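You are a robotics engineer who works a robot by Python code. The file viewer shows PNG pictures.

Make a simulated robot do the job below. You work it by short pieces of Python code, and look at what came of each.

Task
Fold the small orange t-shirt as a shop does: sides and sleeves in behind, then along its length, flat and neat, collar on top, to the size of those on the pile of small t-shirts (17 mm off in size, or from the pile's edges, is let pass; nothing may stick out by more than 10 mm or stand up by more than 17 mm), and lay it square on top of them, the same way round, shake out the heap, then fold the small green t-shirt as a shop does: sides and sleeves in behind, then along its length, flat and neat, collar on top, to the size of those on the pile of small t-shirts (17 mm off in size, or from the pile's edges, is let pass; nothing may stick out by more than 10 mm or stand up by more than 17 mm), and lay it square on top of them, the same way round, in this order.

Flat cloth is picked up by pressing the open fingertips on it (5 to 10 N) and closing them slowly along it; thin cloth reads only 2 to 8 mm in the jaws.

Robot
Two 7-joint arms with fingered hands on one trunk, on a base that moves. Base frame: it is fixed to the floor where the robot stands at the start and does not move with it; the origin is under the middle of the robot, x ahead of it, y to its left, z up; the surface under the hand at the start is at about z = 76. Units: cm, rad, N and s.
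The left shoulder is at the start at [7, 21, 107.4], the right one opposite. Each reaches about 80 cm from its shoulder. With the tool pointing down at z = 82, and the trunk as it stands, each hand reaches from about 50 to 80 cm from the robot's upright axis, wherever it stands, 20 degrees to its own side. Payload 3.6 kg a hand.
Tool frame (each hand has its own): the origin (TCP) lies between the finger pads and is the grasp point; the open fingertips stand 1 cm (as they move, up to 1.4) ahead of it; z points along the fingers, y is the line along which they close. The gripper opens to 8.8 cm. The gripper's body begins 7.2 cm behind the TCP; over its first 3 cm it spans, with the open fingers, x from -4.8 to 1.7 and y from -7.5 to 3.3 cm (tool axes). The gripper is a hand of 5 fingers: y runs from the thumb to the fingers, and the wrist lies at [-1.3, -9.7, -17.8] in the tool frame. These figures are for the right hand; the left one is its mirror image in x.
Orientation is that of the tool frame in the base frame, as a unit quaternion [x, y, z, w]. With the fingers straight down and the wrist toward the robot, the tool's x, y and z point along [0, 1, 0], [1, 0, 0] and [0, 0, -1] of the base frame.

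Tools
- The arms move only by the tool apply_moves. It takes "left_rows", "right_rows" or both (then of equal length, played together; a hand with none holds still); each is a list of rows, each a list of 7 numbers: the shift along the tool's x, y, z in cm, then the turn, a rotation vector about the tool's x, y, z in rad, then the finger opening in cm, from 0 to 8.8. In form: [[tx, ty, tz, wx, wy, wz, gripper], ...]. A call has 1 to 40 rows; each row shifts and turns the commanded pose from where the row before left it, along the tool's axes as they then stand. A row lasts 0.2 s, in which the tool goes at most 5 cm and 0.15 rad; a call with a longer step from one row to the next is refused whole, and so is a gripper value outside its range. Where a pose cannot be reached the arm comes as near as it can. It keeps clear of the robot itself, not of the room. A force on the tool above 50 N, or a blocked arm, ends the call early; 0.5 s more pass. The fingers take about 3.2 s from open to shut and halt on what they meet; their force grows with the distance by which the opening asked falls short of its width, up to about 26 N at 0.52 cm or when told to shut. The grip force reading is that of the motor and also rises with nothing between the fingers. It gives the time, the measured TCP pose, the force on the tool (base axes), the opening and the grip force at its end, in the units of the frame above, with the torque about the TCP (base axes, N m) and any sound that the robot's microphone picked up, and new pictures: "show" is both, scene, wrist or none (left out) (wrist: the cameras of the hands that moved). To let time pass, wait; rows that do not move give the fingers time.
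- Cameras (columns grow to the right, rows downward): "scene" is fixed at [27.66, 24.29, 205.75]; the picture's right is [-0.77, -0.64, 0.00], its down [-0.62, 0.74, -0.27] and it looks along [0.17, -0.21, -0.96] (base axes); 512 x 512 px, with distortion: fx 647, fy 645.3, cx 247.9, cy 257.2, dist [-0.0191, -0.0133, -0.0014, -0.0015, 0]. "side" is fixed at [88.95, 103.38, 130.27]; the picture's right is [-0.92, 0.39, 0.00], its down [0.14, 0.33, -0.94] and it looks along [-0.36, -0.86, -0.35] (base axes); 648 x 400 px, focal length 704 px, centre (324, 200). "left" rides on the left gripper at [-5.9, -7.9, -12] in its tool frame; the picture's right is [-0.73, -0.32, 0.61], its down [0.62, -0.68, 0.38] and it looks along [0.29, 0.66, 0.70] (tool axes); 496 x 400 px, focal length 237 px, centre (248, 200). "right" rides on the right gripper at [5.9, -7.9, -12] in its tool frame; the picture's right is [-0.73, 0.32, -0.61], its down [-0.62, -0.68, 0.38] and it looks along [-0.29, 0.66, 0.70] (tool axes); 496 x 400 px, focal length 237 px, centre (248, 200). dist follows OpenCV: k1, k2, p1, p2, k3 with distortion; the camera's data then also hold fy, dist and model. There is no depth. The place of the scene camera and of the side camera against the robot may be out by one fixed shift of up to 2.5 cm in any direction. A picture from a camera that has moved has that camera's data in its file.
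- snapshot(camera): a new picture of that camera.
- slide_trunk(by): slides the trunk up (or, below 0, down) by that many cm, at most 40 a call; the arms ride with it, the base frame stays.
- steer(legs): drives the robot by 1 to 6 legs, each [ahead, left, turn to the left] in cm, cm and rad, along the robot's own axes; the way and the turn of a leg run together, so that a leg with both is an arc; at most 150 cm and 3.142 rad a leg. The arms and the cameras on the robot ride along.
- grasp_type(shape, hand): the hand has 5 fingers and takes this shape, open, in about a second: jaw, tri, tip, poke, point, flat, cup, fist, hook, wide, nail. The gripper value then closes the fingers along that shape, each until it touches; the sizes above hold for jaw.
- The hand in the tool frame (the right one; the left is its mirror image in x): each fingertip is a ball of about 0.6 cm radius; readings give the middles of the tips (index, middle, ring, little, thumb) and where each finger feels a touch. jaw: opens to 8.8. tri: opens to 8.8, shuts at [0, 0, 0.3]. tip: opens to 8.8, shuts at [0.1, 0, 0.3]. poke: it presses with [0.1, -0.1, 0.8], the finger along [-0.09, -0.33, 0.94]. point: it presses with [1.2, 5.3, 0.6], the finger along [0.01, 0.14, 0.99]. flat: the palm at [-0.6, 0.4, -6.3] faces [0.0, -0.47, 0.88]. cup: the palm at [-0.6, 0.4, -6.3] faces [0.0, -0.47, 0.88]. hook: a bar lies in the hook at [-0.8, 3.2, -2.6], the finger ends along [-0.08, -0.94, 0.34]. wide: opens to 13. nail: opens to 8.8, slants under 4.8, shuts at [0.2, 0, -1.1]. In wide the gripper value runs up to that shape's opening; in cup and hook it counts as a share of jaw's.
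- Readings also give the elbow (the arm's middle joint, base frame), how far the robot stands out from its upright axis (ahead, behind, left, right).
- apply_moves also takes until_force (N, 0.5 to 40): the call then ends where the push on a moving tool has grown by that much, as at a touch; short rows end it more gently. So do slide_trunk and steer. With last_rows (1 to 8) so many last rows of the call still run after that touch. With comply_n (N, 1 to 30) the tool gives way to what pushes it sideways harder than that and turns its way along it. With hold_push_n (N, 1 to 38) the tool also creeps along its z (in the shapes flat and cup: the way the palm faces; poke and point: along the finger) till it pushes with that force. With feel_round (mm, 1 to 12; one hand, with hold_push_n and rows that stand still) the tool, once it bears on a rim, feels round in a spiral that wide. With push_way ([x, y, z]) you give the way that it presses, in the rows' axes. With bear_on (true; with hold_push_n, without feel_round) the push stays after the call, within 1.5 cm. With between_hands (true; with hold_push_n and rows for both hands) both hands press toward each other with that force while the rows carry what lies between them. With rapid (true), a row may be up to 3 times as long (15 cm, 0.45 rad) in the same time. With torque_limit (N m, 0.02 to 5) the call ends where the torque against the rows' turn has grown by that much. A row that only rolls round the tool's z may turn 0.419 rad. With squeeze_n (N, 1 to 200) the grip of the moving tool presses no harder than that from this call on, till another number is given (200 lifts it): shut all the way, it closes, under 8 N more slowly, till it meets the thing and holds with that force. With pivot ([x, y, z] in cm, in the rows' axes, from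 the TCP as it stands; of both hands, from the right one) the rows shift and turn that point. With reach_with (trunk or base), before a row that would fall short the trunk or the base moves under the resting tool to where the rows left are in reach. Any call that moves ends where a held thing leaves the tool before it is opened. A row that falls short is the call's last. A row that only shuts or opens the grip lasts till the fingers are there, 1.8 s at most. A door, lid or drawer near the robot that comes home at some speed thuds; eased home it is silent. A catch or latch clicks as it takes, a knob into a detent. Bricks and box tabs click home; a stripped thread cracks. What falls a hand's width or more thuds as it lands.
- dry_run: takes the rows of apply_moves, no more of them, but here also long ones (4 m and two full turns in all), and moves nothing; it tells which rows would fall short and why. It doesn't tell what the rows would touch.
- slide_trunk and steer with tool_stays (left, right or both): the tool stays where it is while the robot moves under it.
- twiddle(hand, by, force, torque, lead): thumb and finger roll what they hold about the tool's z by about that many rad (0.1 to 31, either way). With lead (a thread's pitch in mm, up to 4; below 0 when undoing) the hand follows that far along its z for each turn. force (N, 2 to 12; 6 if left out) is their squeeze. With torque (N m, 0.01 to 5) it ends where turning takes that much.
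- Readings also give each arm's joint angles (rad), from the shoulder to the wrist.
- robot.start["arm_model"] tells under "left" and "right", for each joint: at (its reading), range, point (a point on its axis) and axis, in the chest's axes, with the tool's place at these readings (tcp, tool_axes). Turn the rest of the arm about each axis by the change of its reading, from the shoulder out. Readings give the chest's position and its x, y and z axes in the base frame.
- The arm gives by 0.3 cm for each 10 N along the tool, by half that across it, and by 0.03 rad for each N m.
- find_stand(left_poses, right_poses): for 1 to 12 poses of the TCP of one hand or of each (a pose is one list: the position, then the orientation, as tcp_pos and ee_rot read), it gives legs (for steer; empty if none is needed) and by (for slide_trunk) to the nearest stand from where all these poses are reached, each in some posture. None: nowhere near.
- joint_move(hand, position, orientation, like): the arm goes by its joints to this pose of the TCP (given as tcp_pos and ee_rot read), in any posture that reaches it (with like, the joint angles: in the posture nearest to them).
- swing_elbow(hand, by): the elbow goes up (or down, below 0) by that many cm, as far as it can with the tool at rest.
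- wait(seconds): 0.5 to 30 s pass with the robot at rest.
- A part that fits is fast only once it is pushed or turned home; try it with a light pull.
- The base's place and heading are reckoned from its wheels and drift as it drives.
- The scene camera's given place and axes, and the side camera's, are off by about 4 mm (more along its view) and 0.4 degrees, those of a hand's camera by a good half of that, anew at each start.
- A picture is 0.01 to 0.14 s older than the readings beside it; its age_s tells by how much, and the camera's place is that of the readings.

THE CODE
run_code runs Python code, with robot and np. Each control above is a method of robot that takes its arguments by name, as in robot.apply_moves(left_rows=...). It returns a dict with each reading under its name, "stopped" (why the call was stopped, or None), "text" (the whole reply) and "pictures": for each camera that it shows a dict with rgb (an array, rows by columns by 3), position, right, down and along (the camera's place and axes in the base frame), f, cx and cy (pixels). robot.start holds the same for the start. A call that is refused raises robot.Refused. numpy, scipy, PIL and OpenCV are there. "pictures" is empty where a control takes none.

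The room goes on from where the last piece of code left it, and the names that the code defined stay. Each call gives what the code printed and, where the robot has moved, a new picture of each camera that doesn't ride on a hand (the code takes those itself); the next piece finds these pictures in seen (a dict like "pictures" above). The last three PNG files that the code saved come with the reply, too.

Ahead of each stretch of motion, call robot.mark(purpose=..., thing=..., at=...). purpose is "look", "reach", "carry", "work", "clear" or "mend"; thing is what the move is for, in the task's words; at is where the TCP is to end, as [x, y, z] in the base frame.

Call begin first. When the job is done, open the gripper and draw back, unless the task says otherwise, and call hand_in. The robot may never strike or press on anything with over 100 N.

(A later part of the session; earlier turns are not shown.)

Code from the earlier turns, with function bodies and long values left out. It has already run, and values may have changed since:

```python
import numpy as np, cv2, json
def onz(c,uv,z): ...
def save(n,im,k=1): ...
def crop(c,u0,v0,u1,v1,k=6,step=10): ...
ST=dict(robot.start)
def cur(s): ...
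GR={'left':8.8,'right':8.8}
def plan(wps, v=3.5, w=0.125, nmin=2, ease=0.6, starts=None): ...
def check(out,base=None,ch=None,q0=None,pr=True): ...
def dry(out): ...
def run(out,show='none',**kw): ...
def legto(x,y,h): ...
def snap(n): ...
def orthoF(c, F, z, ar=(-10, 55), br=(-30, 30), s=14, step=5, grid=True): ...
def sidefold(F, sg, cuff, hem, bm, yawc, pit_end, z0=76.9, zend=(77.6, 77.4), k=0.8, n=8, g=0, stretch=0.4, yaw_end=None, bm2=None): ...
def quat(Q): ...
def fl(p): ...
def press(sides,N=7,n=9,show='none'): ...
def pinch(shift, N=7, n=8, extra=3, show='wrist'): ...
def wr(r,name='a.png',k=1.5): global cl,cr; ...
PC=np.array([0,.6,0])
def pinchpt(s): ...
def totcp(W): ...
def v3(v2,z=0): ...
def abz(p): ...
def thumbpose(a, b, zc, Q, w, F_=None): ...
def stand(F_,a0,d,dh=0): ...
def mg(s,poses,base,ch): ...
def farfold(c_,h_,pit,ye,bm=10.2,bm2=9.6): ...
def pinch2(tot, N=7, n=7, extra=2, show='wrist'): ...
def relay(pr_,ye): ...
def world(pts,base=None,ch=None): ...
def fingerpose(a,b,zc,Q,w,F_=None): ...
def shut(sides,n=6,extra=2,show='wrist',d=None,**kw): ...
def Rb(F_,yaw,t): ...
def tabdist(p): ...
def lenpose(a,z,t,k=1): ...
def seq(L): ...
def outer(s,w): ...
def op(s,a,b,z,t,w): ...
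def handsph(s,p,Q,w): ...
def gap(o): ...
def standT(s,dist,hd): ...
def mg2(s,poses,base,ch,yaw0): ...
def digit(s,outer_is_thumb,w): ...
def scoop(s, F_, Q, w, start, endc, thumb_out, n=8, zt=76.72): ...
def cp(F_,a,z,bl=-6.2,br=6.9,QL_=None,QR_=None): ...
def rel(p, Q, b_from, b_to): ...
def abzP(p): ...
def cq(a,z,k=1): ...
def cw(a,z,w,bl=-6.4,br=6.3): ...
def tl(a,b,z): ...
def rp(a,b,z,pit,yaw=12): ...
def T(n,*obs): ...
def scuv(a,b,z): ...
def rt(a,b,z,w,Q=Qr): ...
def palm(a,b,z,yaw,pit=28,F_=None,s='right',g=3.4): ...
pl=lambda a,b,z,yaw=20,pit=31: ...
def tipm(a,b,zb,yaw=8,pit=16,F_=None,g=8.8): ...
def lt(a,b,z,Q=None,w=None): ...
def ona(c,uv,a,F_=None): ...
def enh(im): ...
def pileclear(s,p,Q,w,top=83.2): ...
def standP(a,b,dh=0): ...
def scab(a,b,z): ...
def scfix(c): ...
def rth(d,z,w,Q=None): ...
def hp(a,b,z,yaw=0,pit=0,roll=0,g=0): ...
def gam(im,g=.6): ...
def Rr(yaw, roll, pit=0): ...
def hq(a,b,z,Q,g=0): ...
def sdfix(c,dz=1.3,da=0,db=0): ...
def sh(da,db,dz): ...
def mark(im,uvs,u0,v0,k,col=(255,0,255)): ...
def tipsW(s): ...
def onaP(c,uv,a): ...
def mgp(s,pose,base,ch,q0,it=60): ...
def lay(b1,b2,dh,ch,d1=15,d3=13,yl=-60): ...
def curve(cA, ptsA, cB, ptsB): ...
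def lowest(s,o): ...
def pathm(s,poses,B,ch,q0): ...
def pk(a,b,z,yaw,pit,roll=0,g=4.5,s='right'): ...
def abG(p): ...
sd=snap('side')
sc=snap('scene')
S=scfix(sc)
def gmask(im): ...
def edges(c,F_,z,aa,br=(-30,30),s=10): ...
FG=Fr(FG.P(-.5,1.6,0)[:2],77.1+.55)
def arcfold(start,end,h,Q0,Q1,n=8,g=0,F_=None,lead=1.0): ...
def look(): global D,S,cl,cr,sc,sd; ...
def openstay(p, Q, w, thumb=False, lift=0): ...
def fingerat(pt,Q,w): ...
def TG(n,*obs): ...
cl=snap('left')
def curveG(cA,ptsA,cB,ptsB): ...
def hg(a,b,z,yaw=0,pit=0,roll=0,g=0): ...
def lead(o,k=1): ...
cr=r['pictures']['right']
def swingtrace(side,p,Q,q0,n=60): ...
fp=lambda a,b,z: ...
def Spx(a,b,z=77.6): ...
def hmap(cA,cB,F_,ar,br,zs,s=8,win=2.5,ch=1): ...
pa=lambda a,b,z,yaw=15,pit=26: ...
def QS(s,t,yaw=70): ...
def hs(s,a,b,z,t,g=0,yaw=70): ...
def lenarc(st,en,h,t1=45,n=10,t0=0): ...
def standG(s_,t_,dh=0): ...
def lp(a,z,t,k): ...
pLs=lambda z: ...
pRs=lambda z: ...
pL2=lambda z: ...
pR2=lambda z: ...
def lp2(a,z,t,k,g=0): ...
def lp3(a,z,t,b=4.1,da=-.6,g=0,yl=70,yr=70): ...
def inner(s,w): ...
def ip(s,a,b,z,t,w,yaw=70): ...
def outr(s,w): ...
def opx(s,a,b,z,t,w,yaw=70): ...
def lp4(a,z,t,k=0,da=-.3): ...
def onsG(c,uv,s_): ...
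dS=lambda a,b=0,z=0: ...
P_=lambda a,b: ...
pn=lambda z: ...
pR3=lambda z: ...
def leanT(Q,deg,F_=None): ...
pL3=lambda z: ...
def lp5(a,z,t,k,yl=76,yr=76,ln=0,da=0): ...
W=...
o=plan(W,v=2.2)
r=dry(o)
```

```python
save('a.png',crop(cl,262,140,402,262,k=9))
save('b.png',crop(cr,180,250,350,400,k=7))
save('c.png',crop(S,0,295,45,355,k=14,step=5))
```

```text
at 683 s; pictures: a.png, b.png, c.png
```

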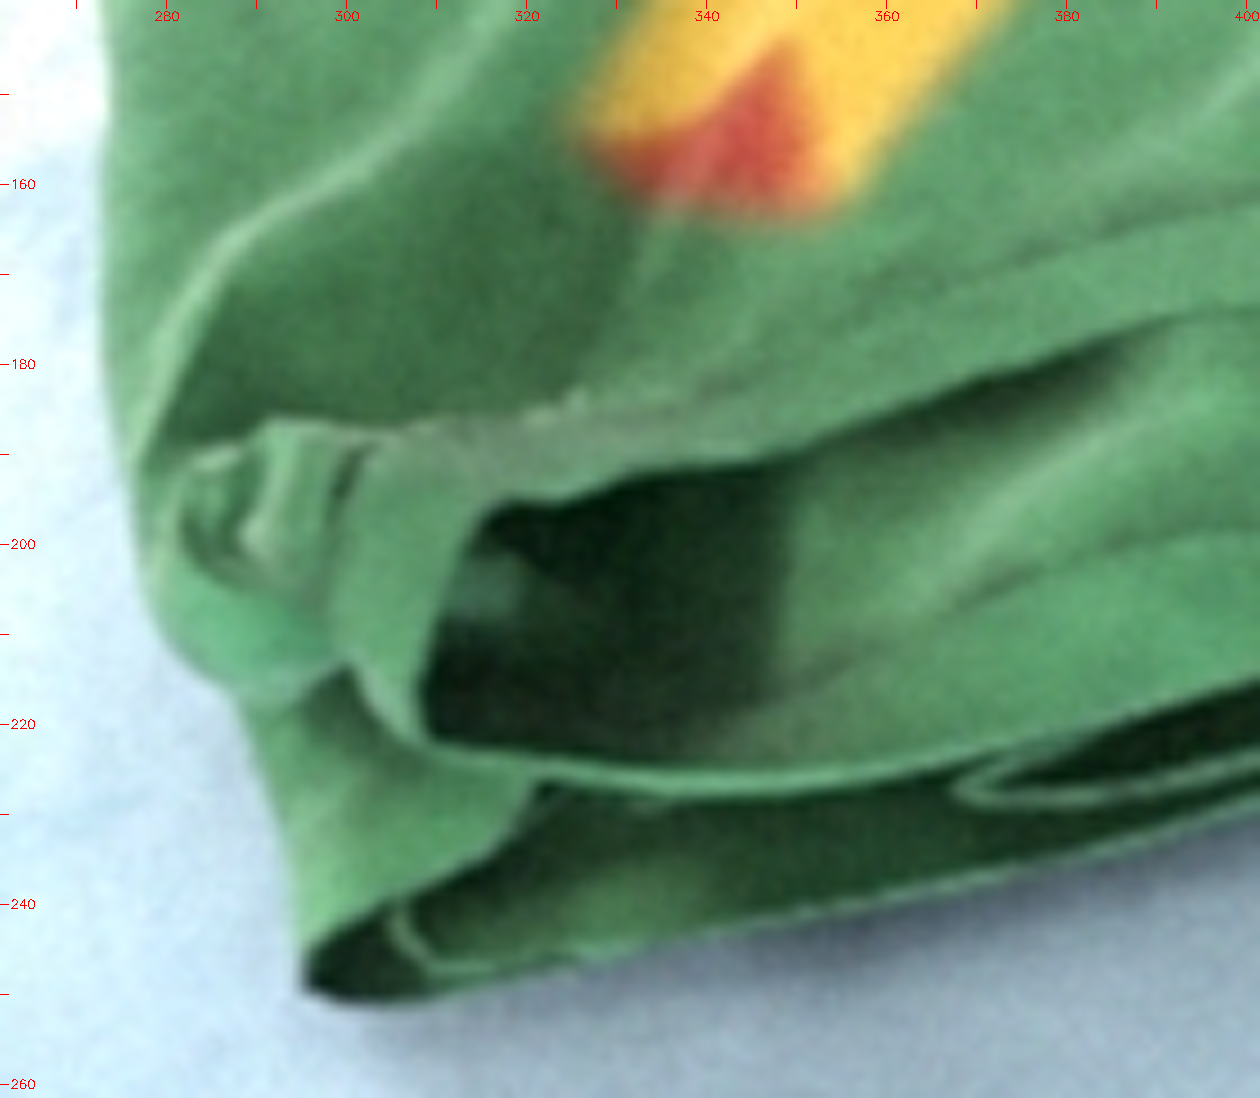

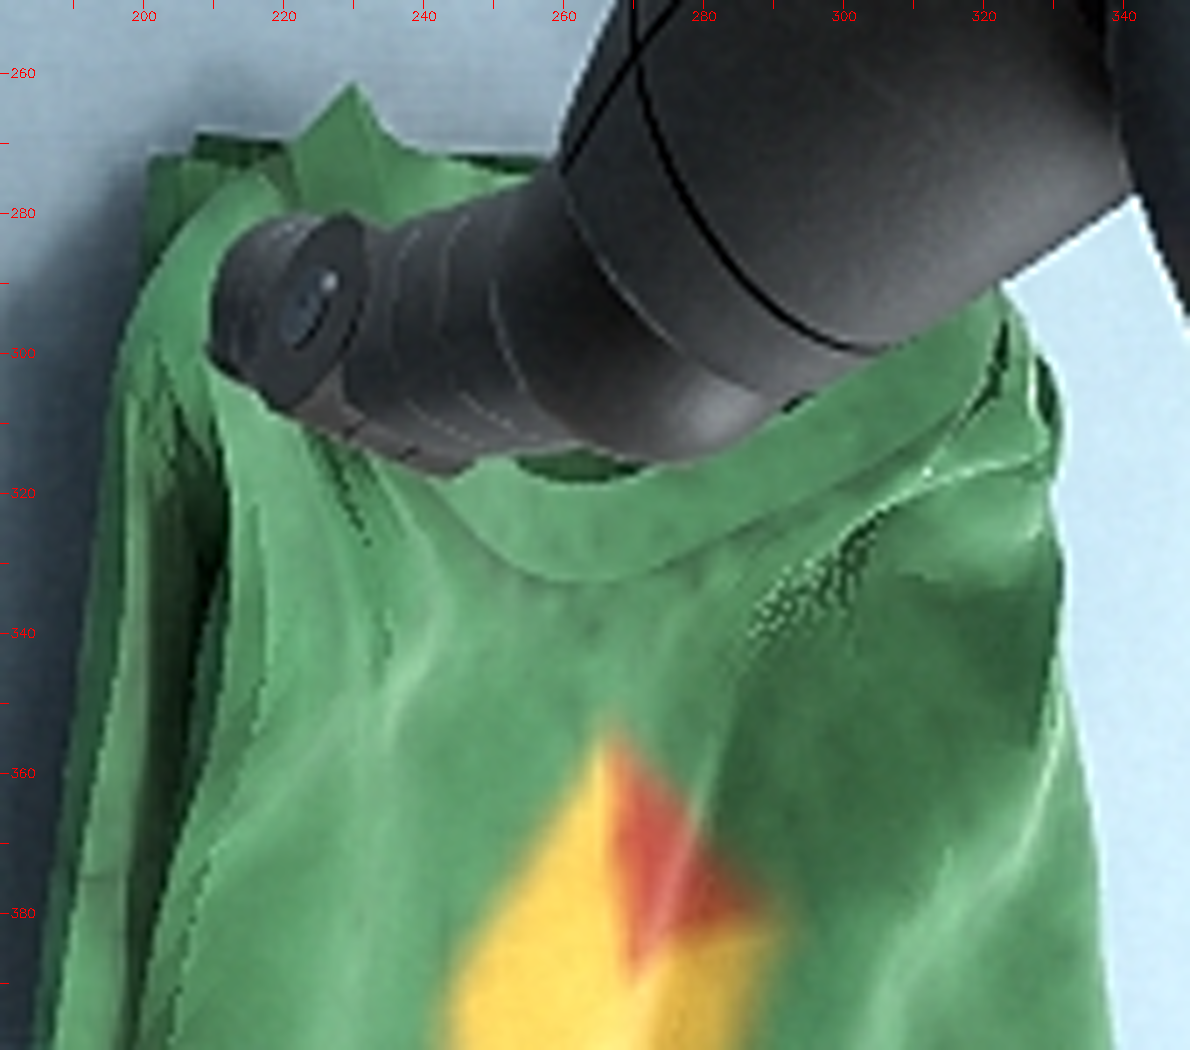

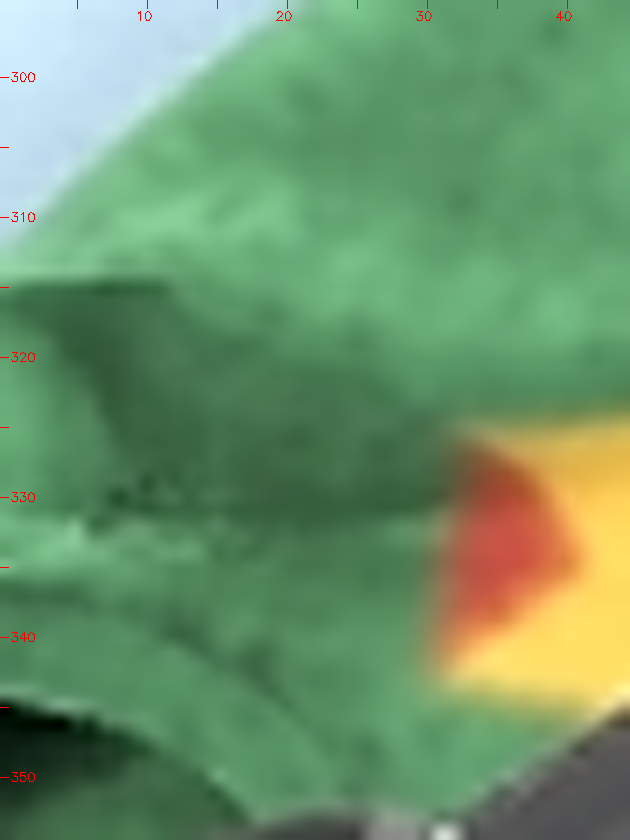

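```python
look()
import inspect
save('a.png', sc['rgb'],2)
save('b.png', cl['rgb'],2)
save('c.png', cr['rgb'],2)
```

```text
at 683 s; pictures: a.png, b.png, c.png
```

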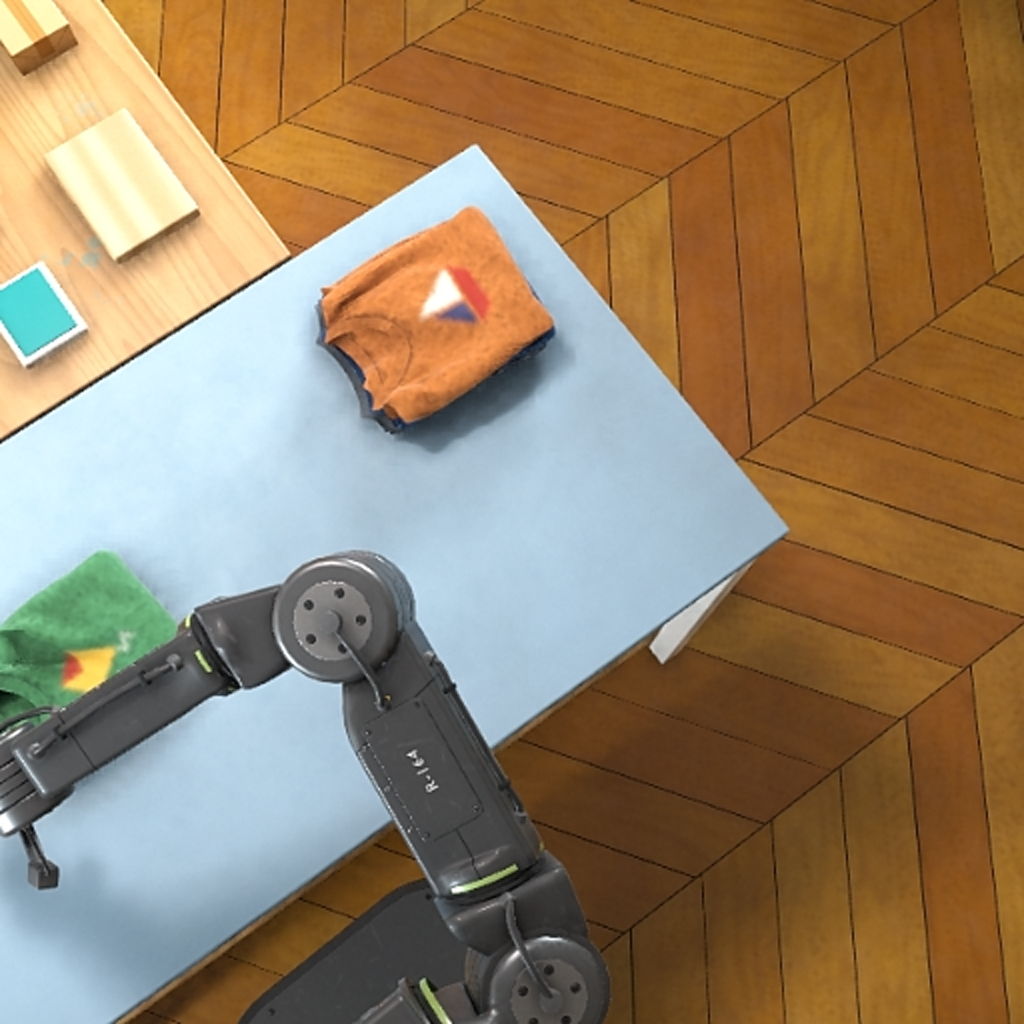

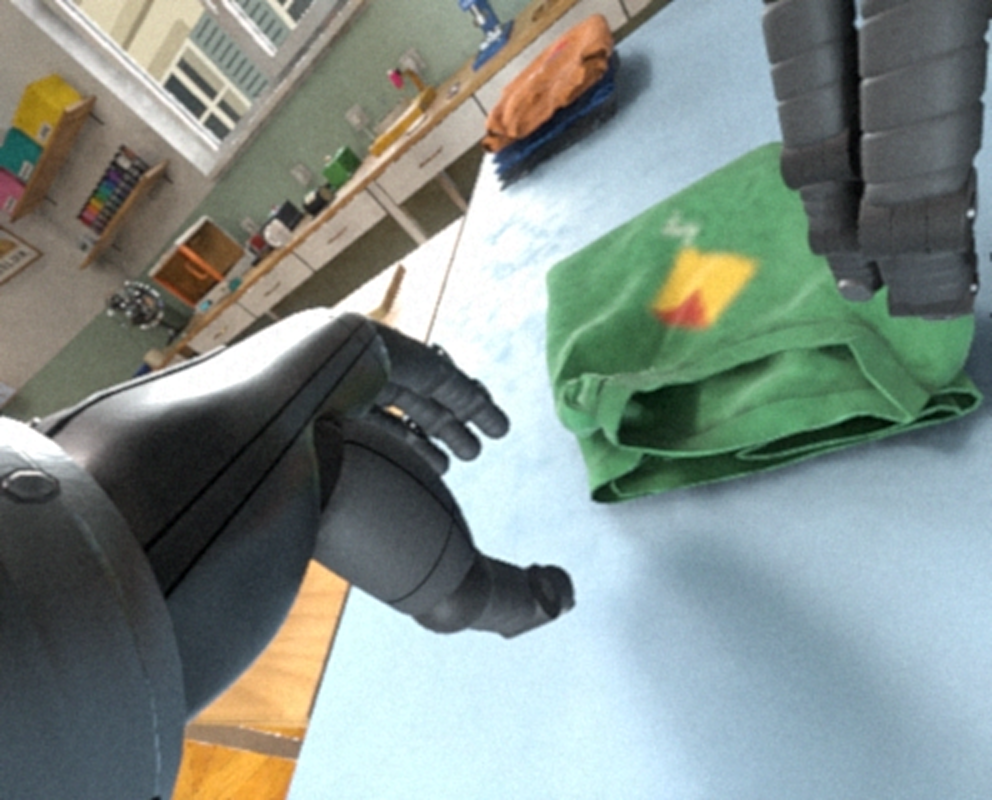

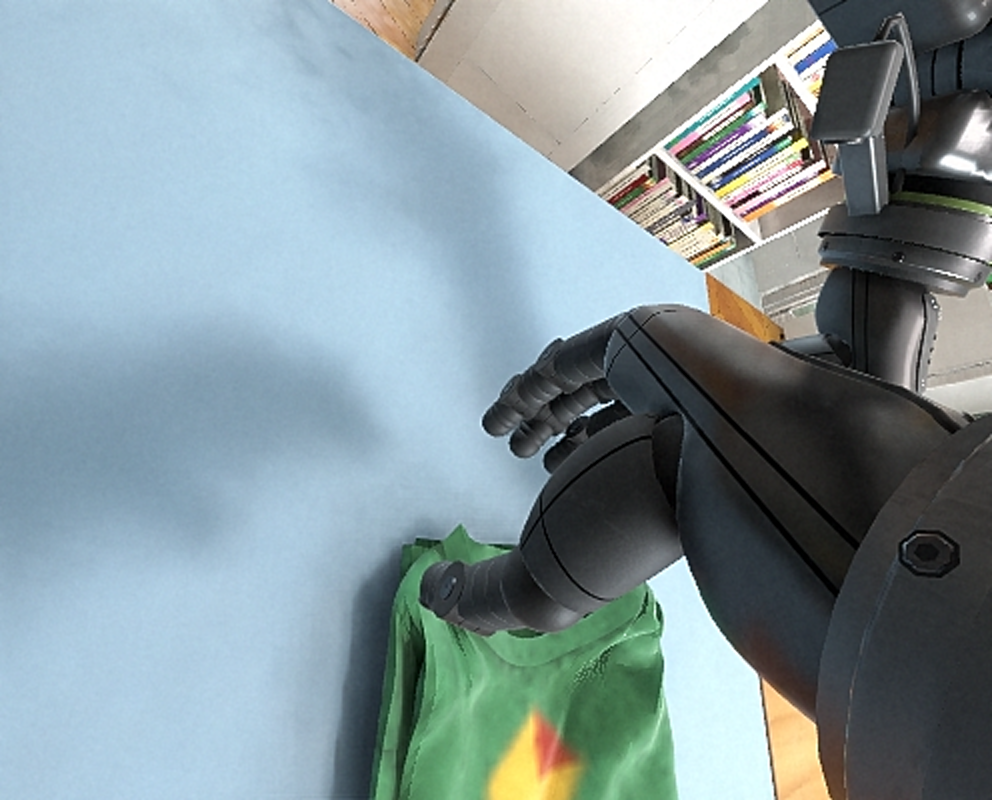

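```python
save('a.png', crop(cl,260,60,496,270,5))
save('b.png', crop(cr,170,250,360,400,6))
save('c.png', sd['rgb'],2)
```

```text
at 683 s; pictures: a.png, b.png, c.png
```

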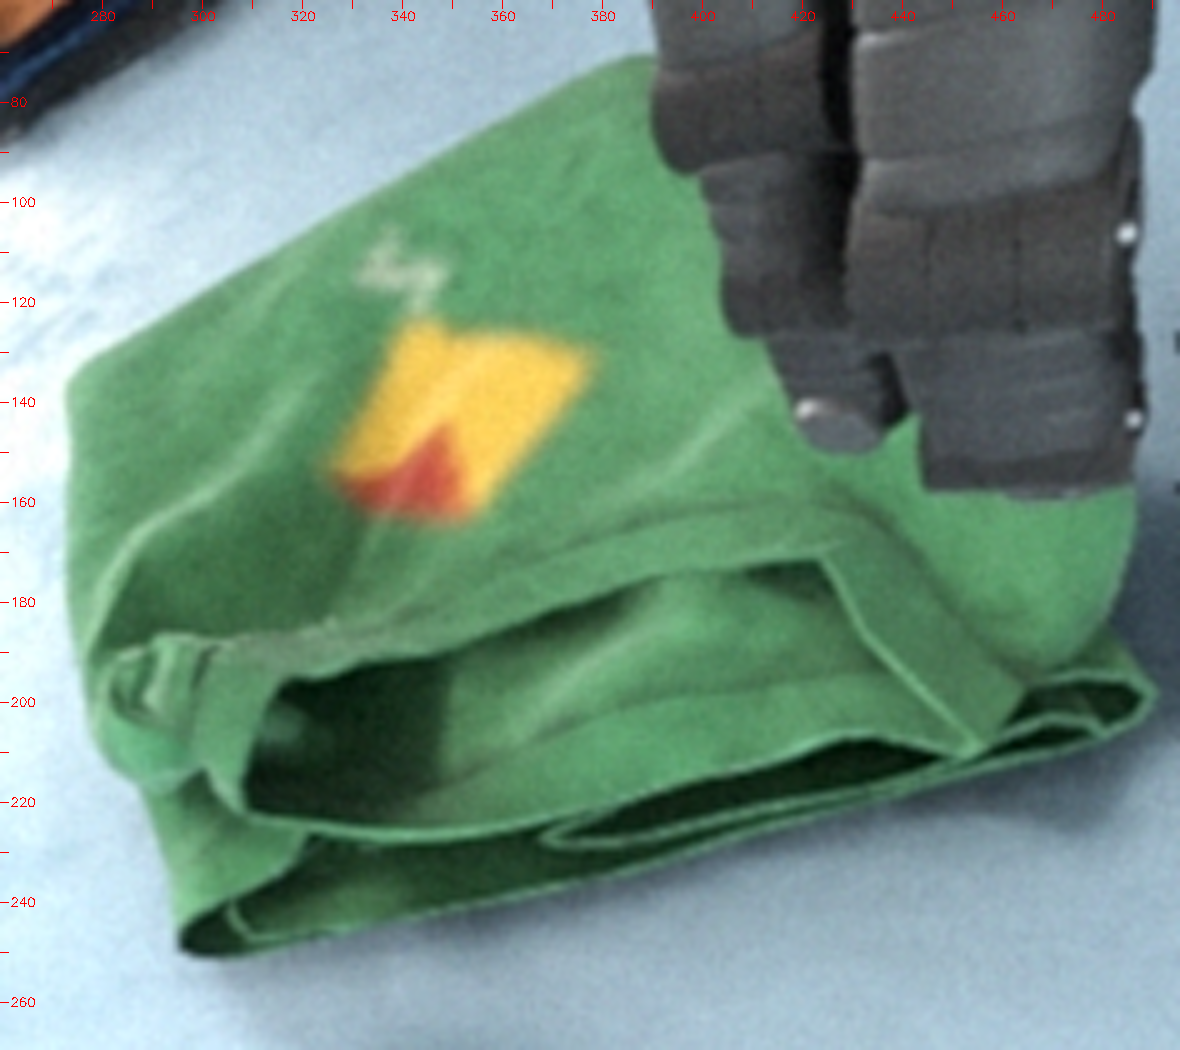

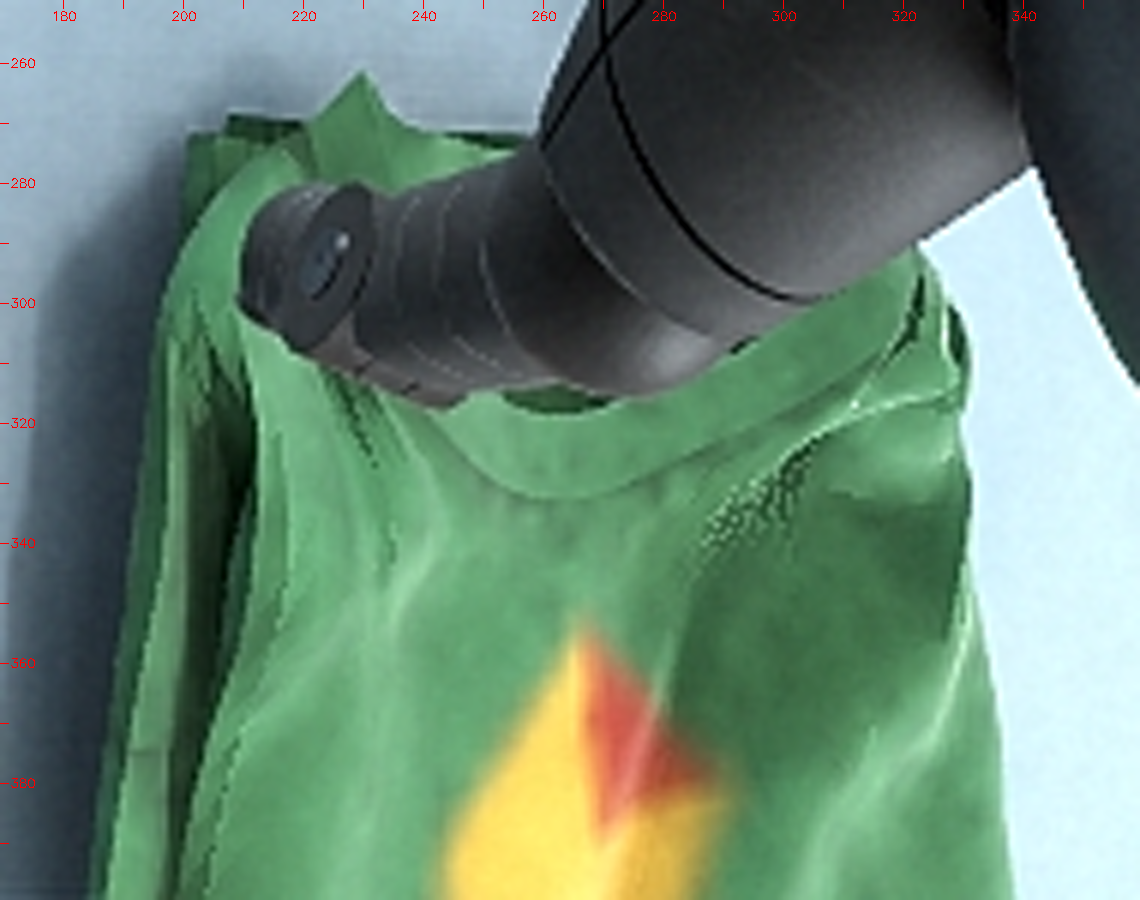

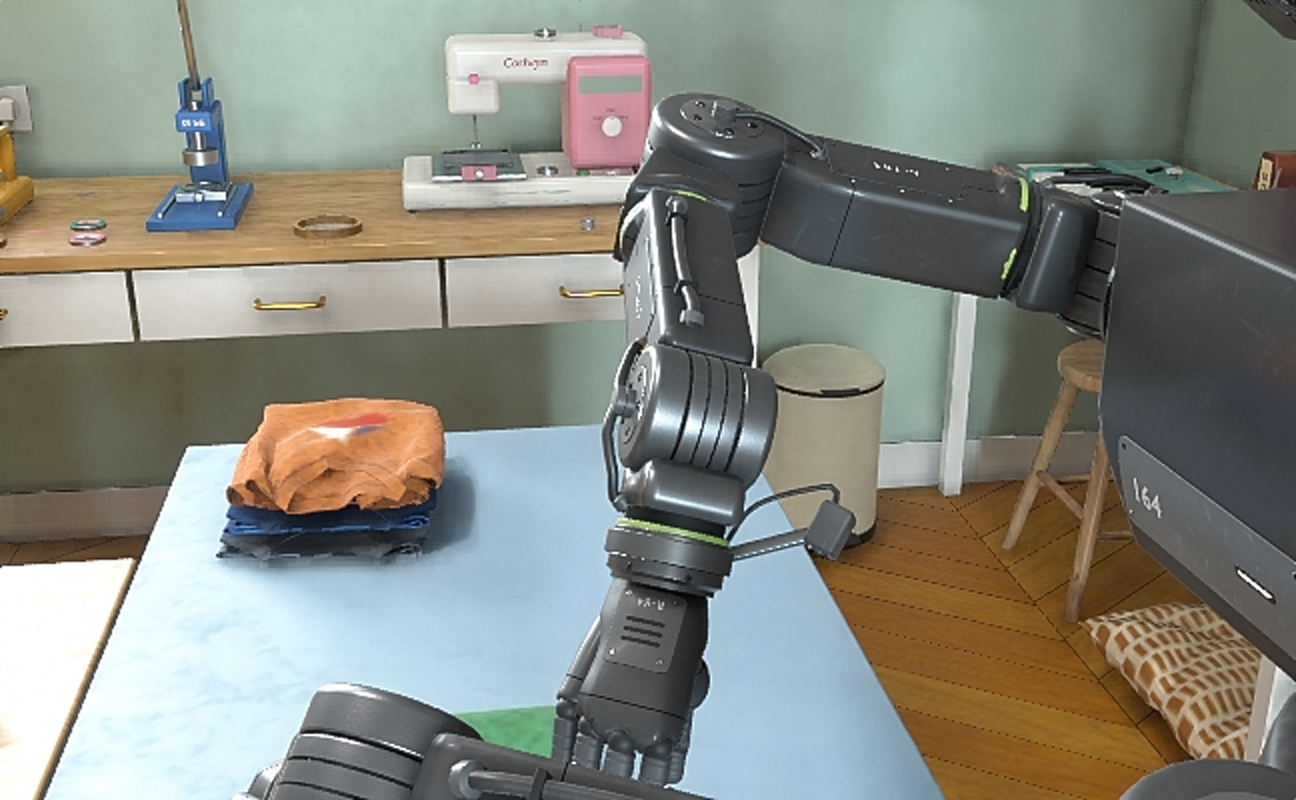

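```python
TG('near neck',(cl,(454,211)),(cr,(230,262)))
TG('near hem corner',(cl,(490,198)),(cr,(201,272)))
TG('print tip',(cl,(351,164)),(cr,(266,354)))
TG('collar front seam',(cl,(418,161)),(cr,(262,333)))
TG('bunch top',(cl,(292,187)),(cr,(328,315)))
TG('bunch b',(cl,(281,195)),(cr,(331,312)))
TG('collar far',(cl,(304,190)),(cr,(322,295)))
for n,uv in [('far neck',(309,222)),('far sh nose',(290,216)),('far hem corner',(296,249)),('hem top far',(318,230))]:
    print(n,[abG(onz(cl,uv,z)).round(1) for z in (76.5,77.5,78.5,79.5)])
Z,Cc=hmap(cl,cr,FG,(18,44),(-12,10),np.arange(76,83,.2))
import matplotlib; matplotlib.use('Agg'); import matplotlib.pyplot as plt
plt.figure(figsize=(10,8)); plt.imshow(np.where(Cc>.35,Z,np.nan),extent=(44,18,-12,10),cmap='turbo',vmin=76,vmax=82); plt.colorbar(); plt.savefig('a.png'); plt.close()
save('b.png',np.hstack([orthoF(cl,FG,79.3,(16,46),(-14,12),20),orthoF(cr,FG,79.3,(16,46),(-14,12),20)]))
save('c.png',orthoF(S,FG,79.0,(16,46),(-14,12),24))
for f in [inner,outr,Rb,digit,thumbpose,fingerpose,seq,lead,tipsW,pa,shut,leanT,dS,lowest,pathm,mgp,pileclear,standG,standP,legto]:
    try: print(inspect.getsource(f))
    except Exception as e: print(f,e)
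```

```text
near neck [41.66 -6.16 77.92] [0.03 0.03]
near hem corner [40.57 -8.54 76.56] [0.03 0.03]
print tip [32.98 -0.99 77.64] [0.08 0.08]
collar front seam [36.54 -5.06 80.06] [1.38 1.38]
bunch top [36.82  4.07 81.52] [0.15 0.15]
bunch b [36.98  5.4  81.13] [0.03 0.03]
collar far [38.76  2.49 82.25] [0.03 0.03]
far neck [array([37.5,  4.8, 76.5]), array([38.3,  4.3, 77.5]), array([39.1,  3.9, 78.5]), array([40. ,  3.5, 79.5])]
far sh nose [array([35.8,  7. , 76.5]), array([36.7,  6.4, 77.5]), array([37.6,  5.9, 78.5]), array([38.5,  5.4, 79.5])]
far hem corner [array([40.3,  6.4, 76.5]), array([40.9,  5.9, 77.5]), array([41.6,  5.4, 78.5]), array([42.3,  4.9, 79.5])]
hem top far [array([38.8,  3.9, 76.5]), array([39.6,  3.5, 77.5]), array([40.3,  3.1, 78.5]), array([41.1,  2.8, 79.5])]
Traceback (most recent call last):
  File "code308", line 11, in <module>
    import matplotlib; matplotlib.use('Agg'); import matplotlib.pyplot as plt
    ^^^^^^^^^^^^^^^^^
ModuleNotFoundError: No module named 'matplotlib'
at 683 s; pictures: none, as the robot has not moved
```

```python
def showZ(Z,Cc,ar,br,z0=76,z1=82,k=4,thr=.35):
    im=cv2.applyColorMap(np.clip((Z-z0)/(z1-z0)*255,0,255).astype(np.uint8),cv2.COLORMAP_TURBO)[...,::-1].copy(); im[Cc<thr]=128
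    im=cv2.resize(im,None,fx=k,fy=k,interpolation=cv2.INTER_NEAREST)
    for a in range(int(ar[0])+1,int(ar[1]),2):
        for b in range(int(br[0])+1,int(br[1]),2):
            r=int((br[1]-b)*8); q=int((ar[1]-a)*8)
            if Cc[r,q]>thr: cv2.putText(im,'%.1f'%Z[r,q],(q*k-16,r*k+4),0,.42,(0,0,0),1)
    for a in range(int(ar[0])+1,int(ar[1]),2): cv2.putText(im,str(a),(int((ar[1]-a)*8*k)-8,12),0,.45,(255,255,255),1)
    for b in range(int(br[0])+1,int(br[1]),2): cv2.putText(im,str(b),(0,int((br[1]-b)*8*k)+4),0,.45,(255,255,255),1)
    return im
save('a.png',showZ(Z,Cc,(18,44),(-12,10)))
save('b.png',np.hstack([orthoF(cl,FG,79.3,(16,46),(-14,12),20),orthoF(cr,FG,79.3,(16,46),(-14,12),20)]))
save('c.png',orthoF(S,FG,79.0,(16,46),(-14,12),24))
print(PC)
```

```text
[0.  0.6 0. ]
at 683 s; pictures: a.png, b.png, c.png
```

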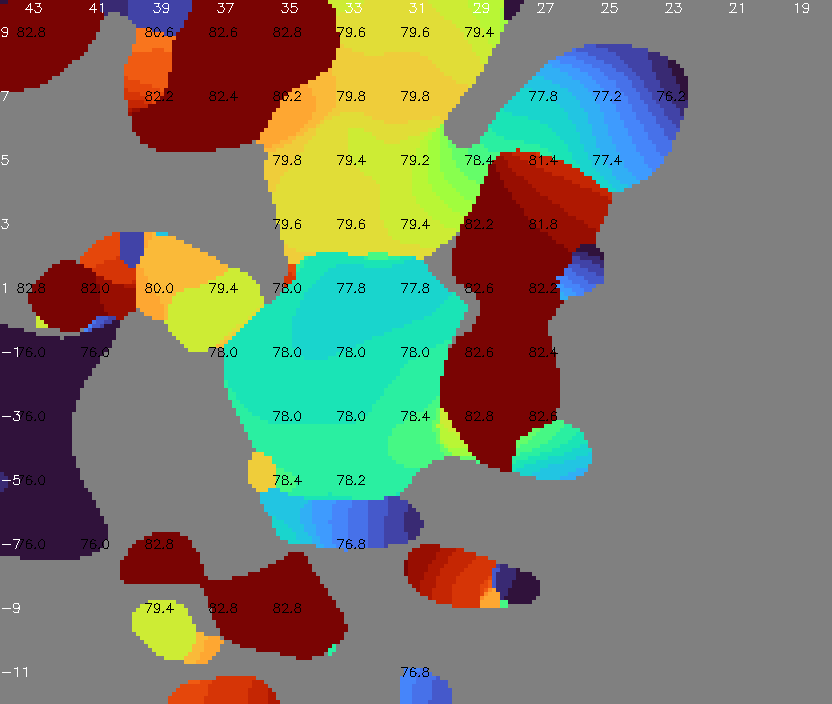

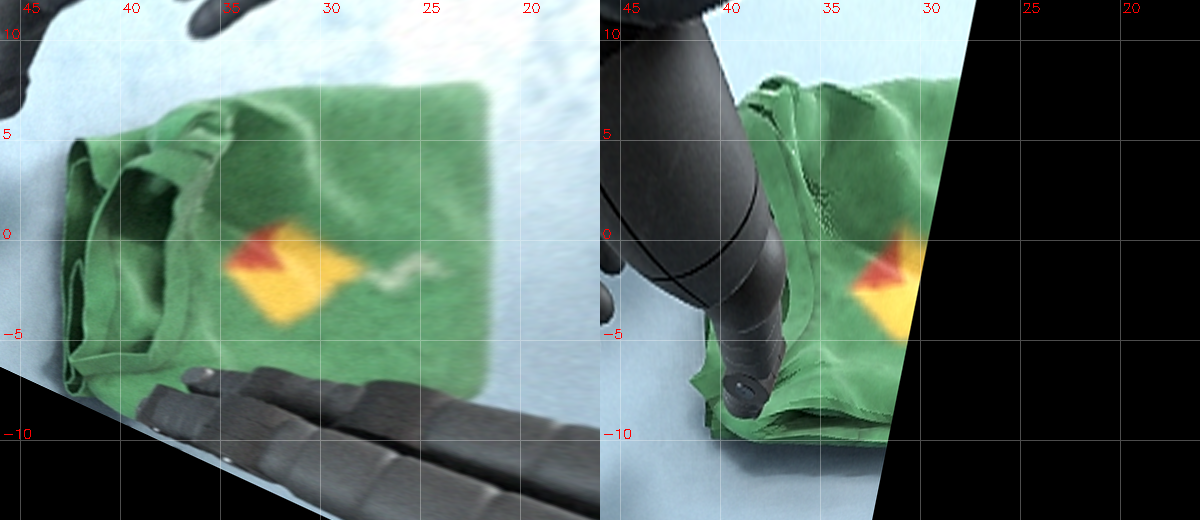

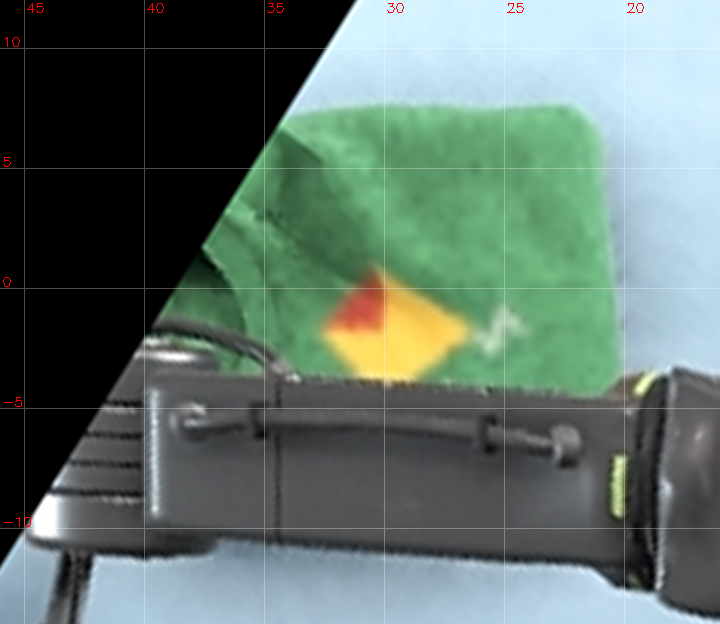

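```python
W=[opx('left',36,4.2,84.3,4,6.5,78),opx('left',33.6,3.8,81.5,2,7,80),opx('left',33.6,3.8,79.7,2,7,80)]
o1=plan({'left':W},v=3.0)
oo={'left':o1['left'],'right':[(*cur('right'),GR['right'])]*len(o1['left'])}
print(gap(oo).round(1)); check(o1); r=dry(o1)
W2=[opx('left',36.3,3.9,79.6,2,7,80),opx('left',38.6,4.0,79.3,2,7,80)]
o2=plan({'left':W2},v=0.8,starts={'left':W[-1][:2]})
oo={'left':o2['left'],'right':[(*cur('right'),GR['right'])]*len(o2['left'])}
print(gap(oo).round(1))
p,Q,w=W[-1]
for x in [[-.5,w/2+.5,.2],[.9,w/2+.6,.3],[2.3,w/2+.6,0],[3.6,w/2+.4,-1.4],[0,-w/2-.6,.2]]: print(abG(p+Q@np.array(x)).round(2))
print(ST['left_fingertips'])
```

```text
[ 6.8  5.8  4.4  2.8  0.7 -0.3 -0.6]
left 7 min margin 0.34 at 0 end q [ 1.4   0.38 -1.5   1.05  1.95 -1.03 -0.91]
every row is in reach
left fingertips at the last pose, as now bent (base frame): [[76.7, 38.9, 79.6], [78.1, 38.8, 79.7], [79.5, 38.7, 80.0], [80.8, 38.5, 81.0], [77.4, 45.1, 79.6]]
[-0.5 -0.3 -0.   0.4  0.9  1.4  1.9  2.3  2.6]
[33.62  3.29 79.83]
[33.76  4.69 79.72]
[34.01  6.07 80.02]
[34.48  7.31 81.4 ]
[41.68  2.38 79.55]
[[-0.51, 3.09, 0.41], [0.93, 3.09, 0.29], [2.34, 3.14, -0.05], [3.63, 3.26, -0.99], [-0.02, -3.22, 0.2]]
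at 683 s; pictures: scene, side
```

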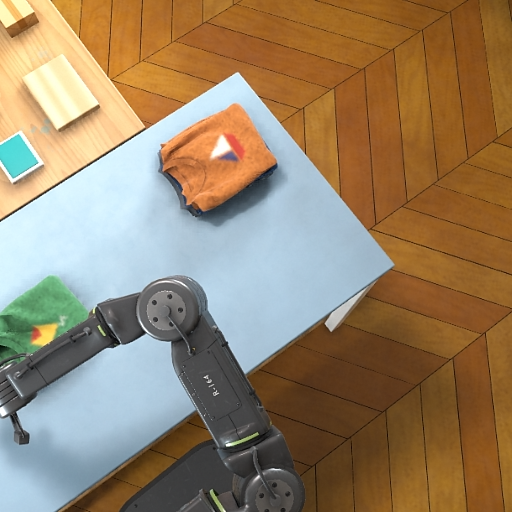

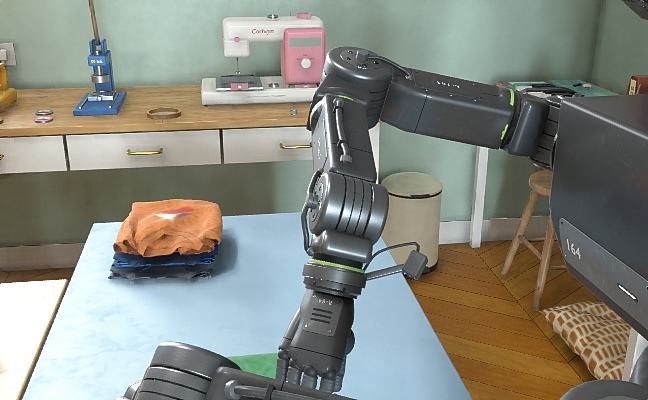

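```python
WR=[opx('right',37.5,-13.8,85.3,8,5,62),opx('right',36.8,-14.6,85,8,5,62),opx('right',36.8,-14.6,85,8,5,62)]
o1=plan({'left':W,'right':WR},v=2.6)
print(gap(o1).round(1)); r=dry(o1)
if 'short' not in r['text'][:80] and gap(o1).min()>1.2:
    robot.mark(purpose='work',thing='small green t-shirt (smooth its far shoulder)',at=fl(W2[-1][0]))
    run(o1); look(); c0l,c0r=cl,cr
    o2=plan({'left':W2},v=0.8); run(o2); look()
    save('a.png',np.hstack([c0l['rgb'],cl['rgb']]),2)
    save('b.png',np.hstack([c0r['rgb'],cr['rgb']]),2)
```

```text
[7.1 6.5 5.7 4.9 3.8 3.2 2.4]
every row is in reach
left fingertips at the last pose, as now bent (base frame): [[76.7, 38.9, 79.6], [78.1, 38.8, 79.7], [79.4, 38.7, 80.0], [80.7, 38.6, 81.0], [77.4, 45.2, 79.6]]
right fingertips at the last pose, as now bent (base frame): [[63.3, 49.8, 84.1], [64.5, 48.9, 84.2], [65.5, 48.1, 84.6], [66.7, 47.6, 85.7], [59.8, 44.9, 85.0]]
t=684.7 stopped=None base=[16.5, 50.64, -0.201] chest=[17.13, 50.5, 104.58]
  left [77.21, 41.98, 79.92] F [-0.4, 0.3, 0.0] w 6.94 gf 0.1 q [ 1.35  0.39 -1.39  1.09  1.85 -1.07 -0.87]
  right [61.76, 47.29, 84.87] F [0.6, -0.2, -0.1] w 4.86 gf 0.0 q [ 1.85  0.34 -1.9   1.91  1.4  -0.84  0.59]
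t=687.3 stopped=None base=[16.5, 50.64, -0.201] chest=[17.13, 50.51, 104.58]
  left [78.54, 46.82, 79.43] F [-0.3, -0.1, -0.5] w 6.99 gf 0.1 q [ 1.32  0.48 -1.35  1.09  1.87 -1.12 -0.96]
  right [61.77, 47.3, 84.86] F [0.4, -0.2, -0.3] w 4.86 gf 0.1 q [ 1.85  0.34 -1.9   1.9   1.4  -0.84  0.59]
at 690 s; pictures: scene, side, a.png, b.png
```

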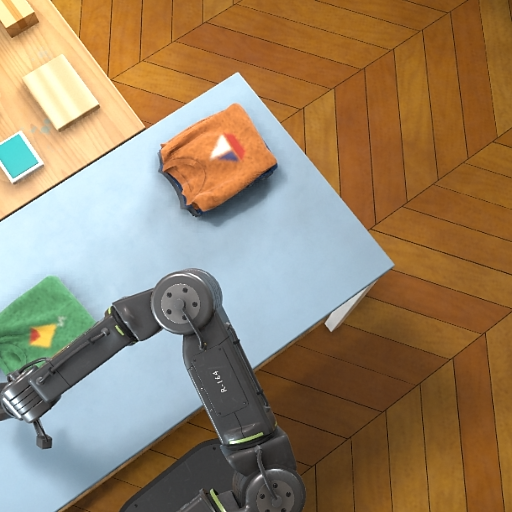

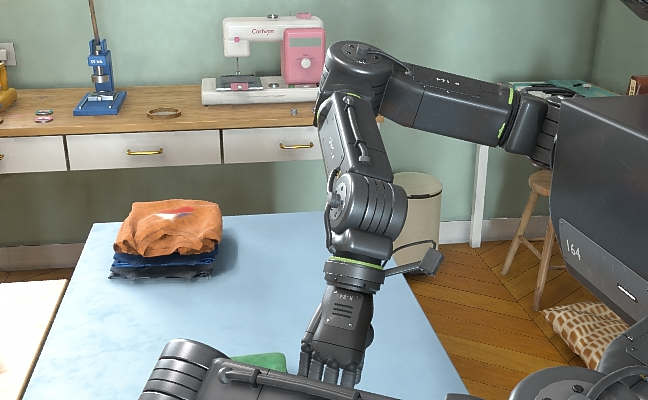

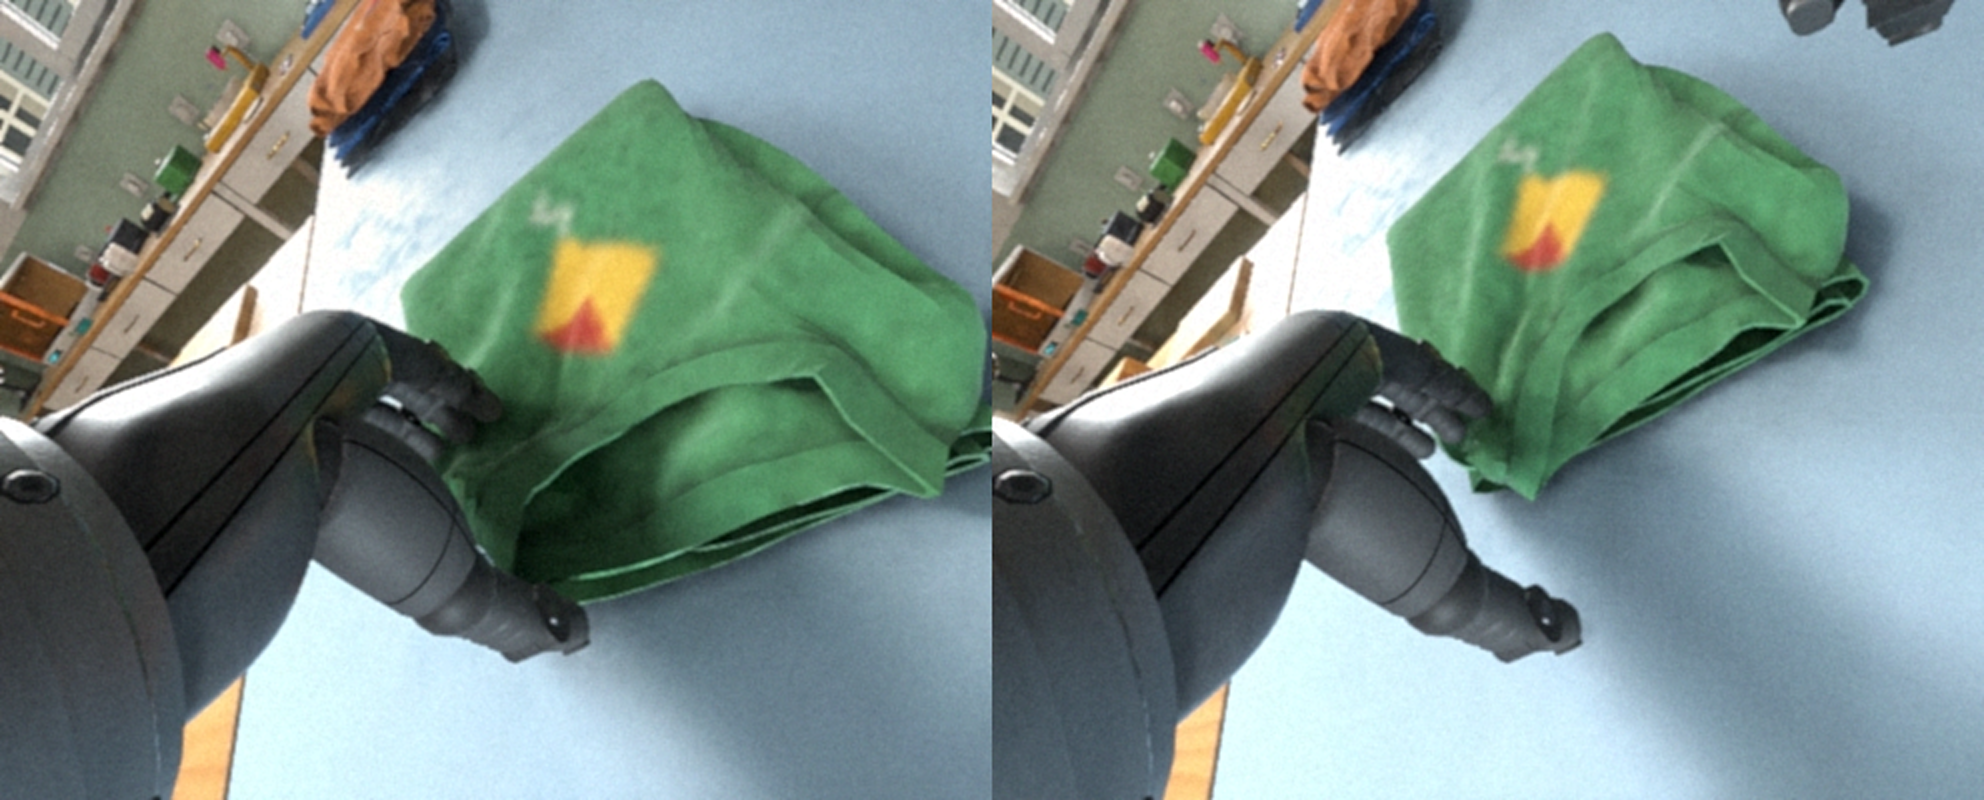

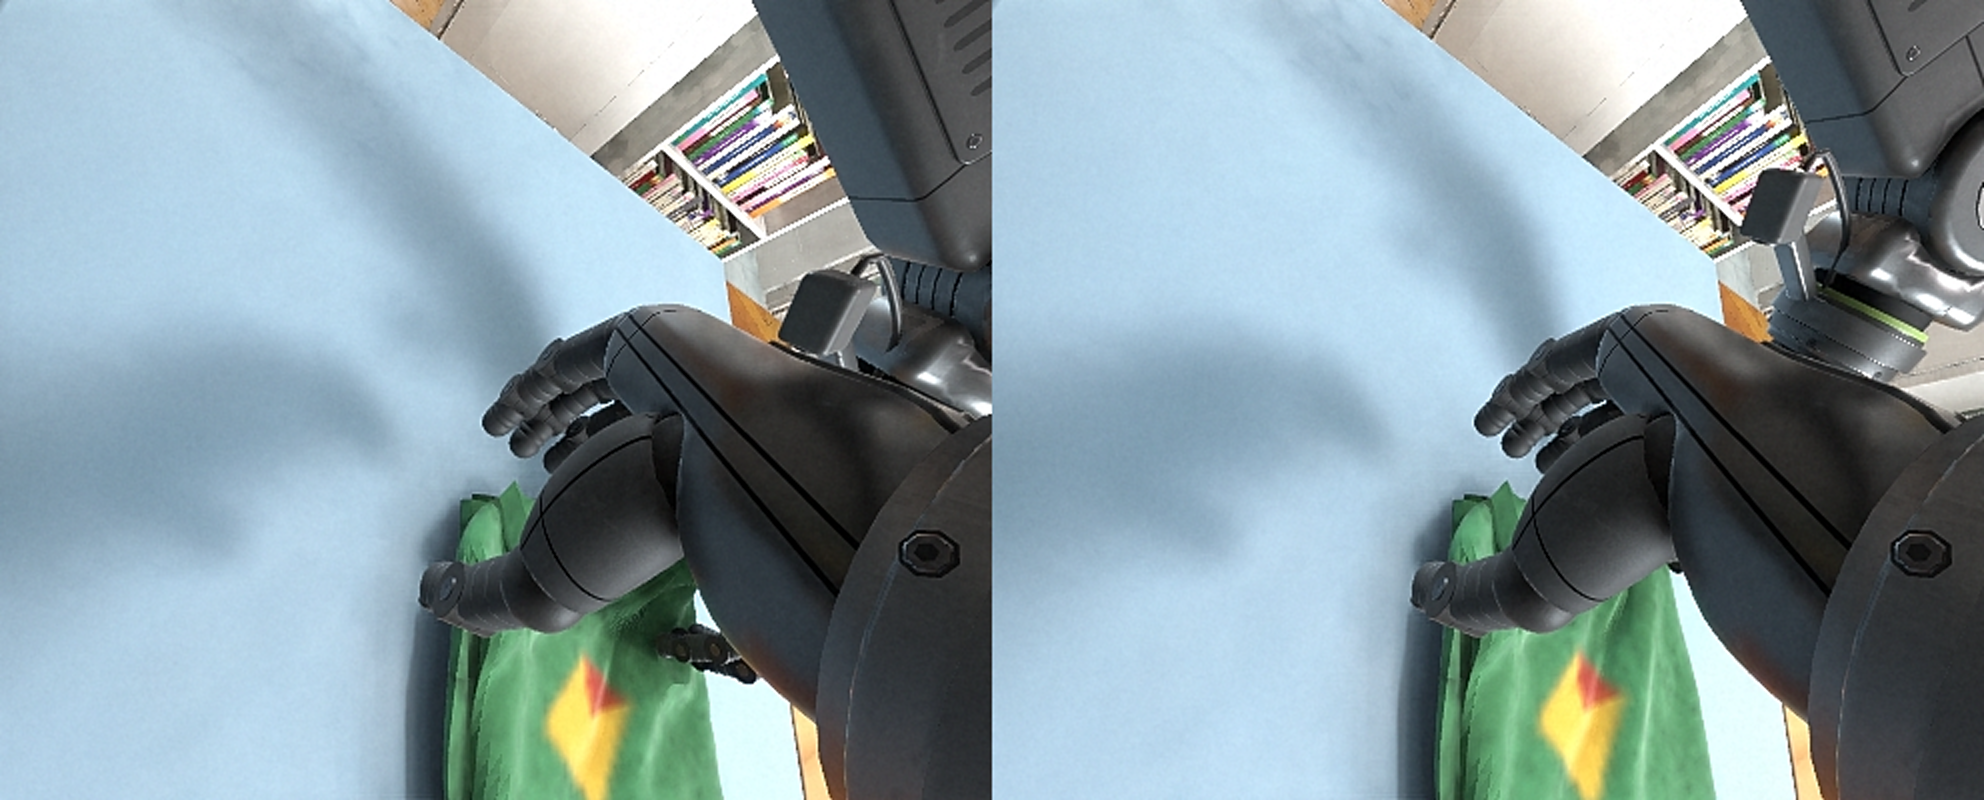

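```python
save('a.png', crop(cl,190,100,450,270,5))
save('b.png',np.hstack([orthoF(cl,FG,78.3,(16,46),(-14,12),24),orthoF(S,FG,78.3,(16,46),(-14,12),24)]))
save('c.png',crop(cr,205,230,370,400,6))
for n,uv in [('far neck',(271,249)),('far hem corner',(241,246)),('near neck',(404,164)),('near hem',(438,143))]:
    print(n,[abG(onz(cl,uv,z)).round(1) for z in (76.3,77,78,79)])
print([abG(x).round(2) for x in tipsW('left')])
```

```text
far neck [array([41.7,  4. , 76.3]), array([42.1,  3.6, 77. ]), array([42.6,  3.1, 78. ]), array([43.2,  2.6, 79. ])]
far hem corner [array([40.1,  6.7, 76.3]), array([40.6,  6.3, 77. ]), array([41.2,  5.5, 78. ]), array([41.9,  4.8, 79. ])]
near neck [array([40.7, -6.5, 76.3]), array([41.1, -6.4, 77. ]), array([41.7, -6.2, 78. ]), array([42.3, -6. , 79. ])]
near hem [array([40.5, -8.5, 76.3]), array([41. , -8.3, 77. ]), array([41.6, -8. , 78. ]), array([42.2, -7.7, 79. ])]
[array([38.55,  3.55, 79.11]), array([38.8 ,  4.93, 79.31]), array([39.02,  6.28, 79.54]), array([39.13,  7.61, 80.8 ]), array([46.89,  2.58, 79.1 ])]
at 690 s; pictures: a.png, b.png, c.png
```

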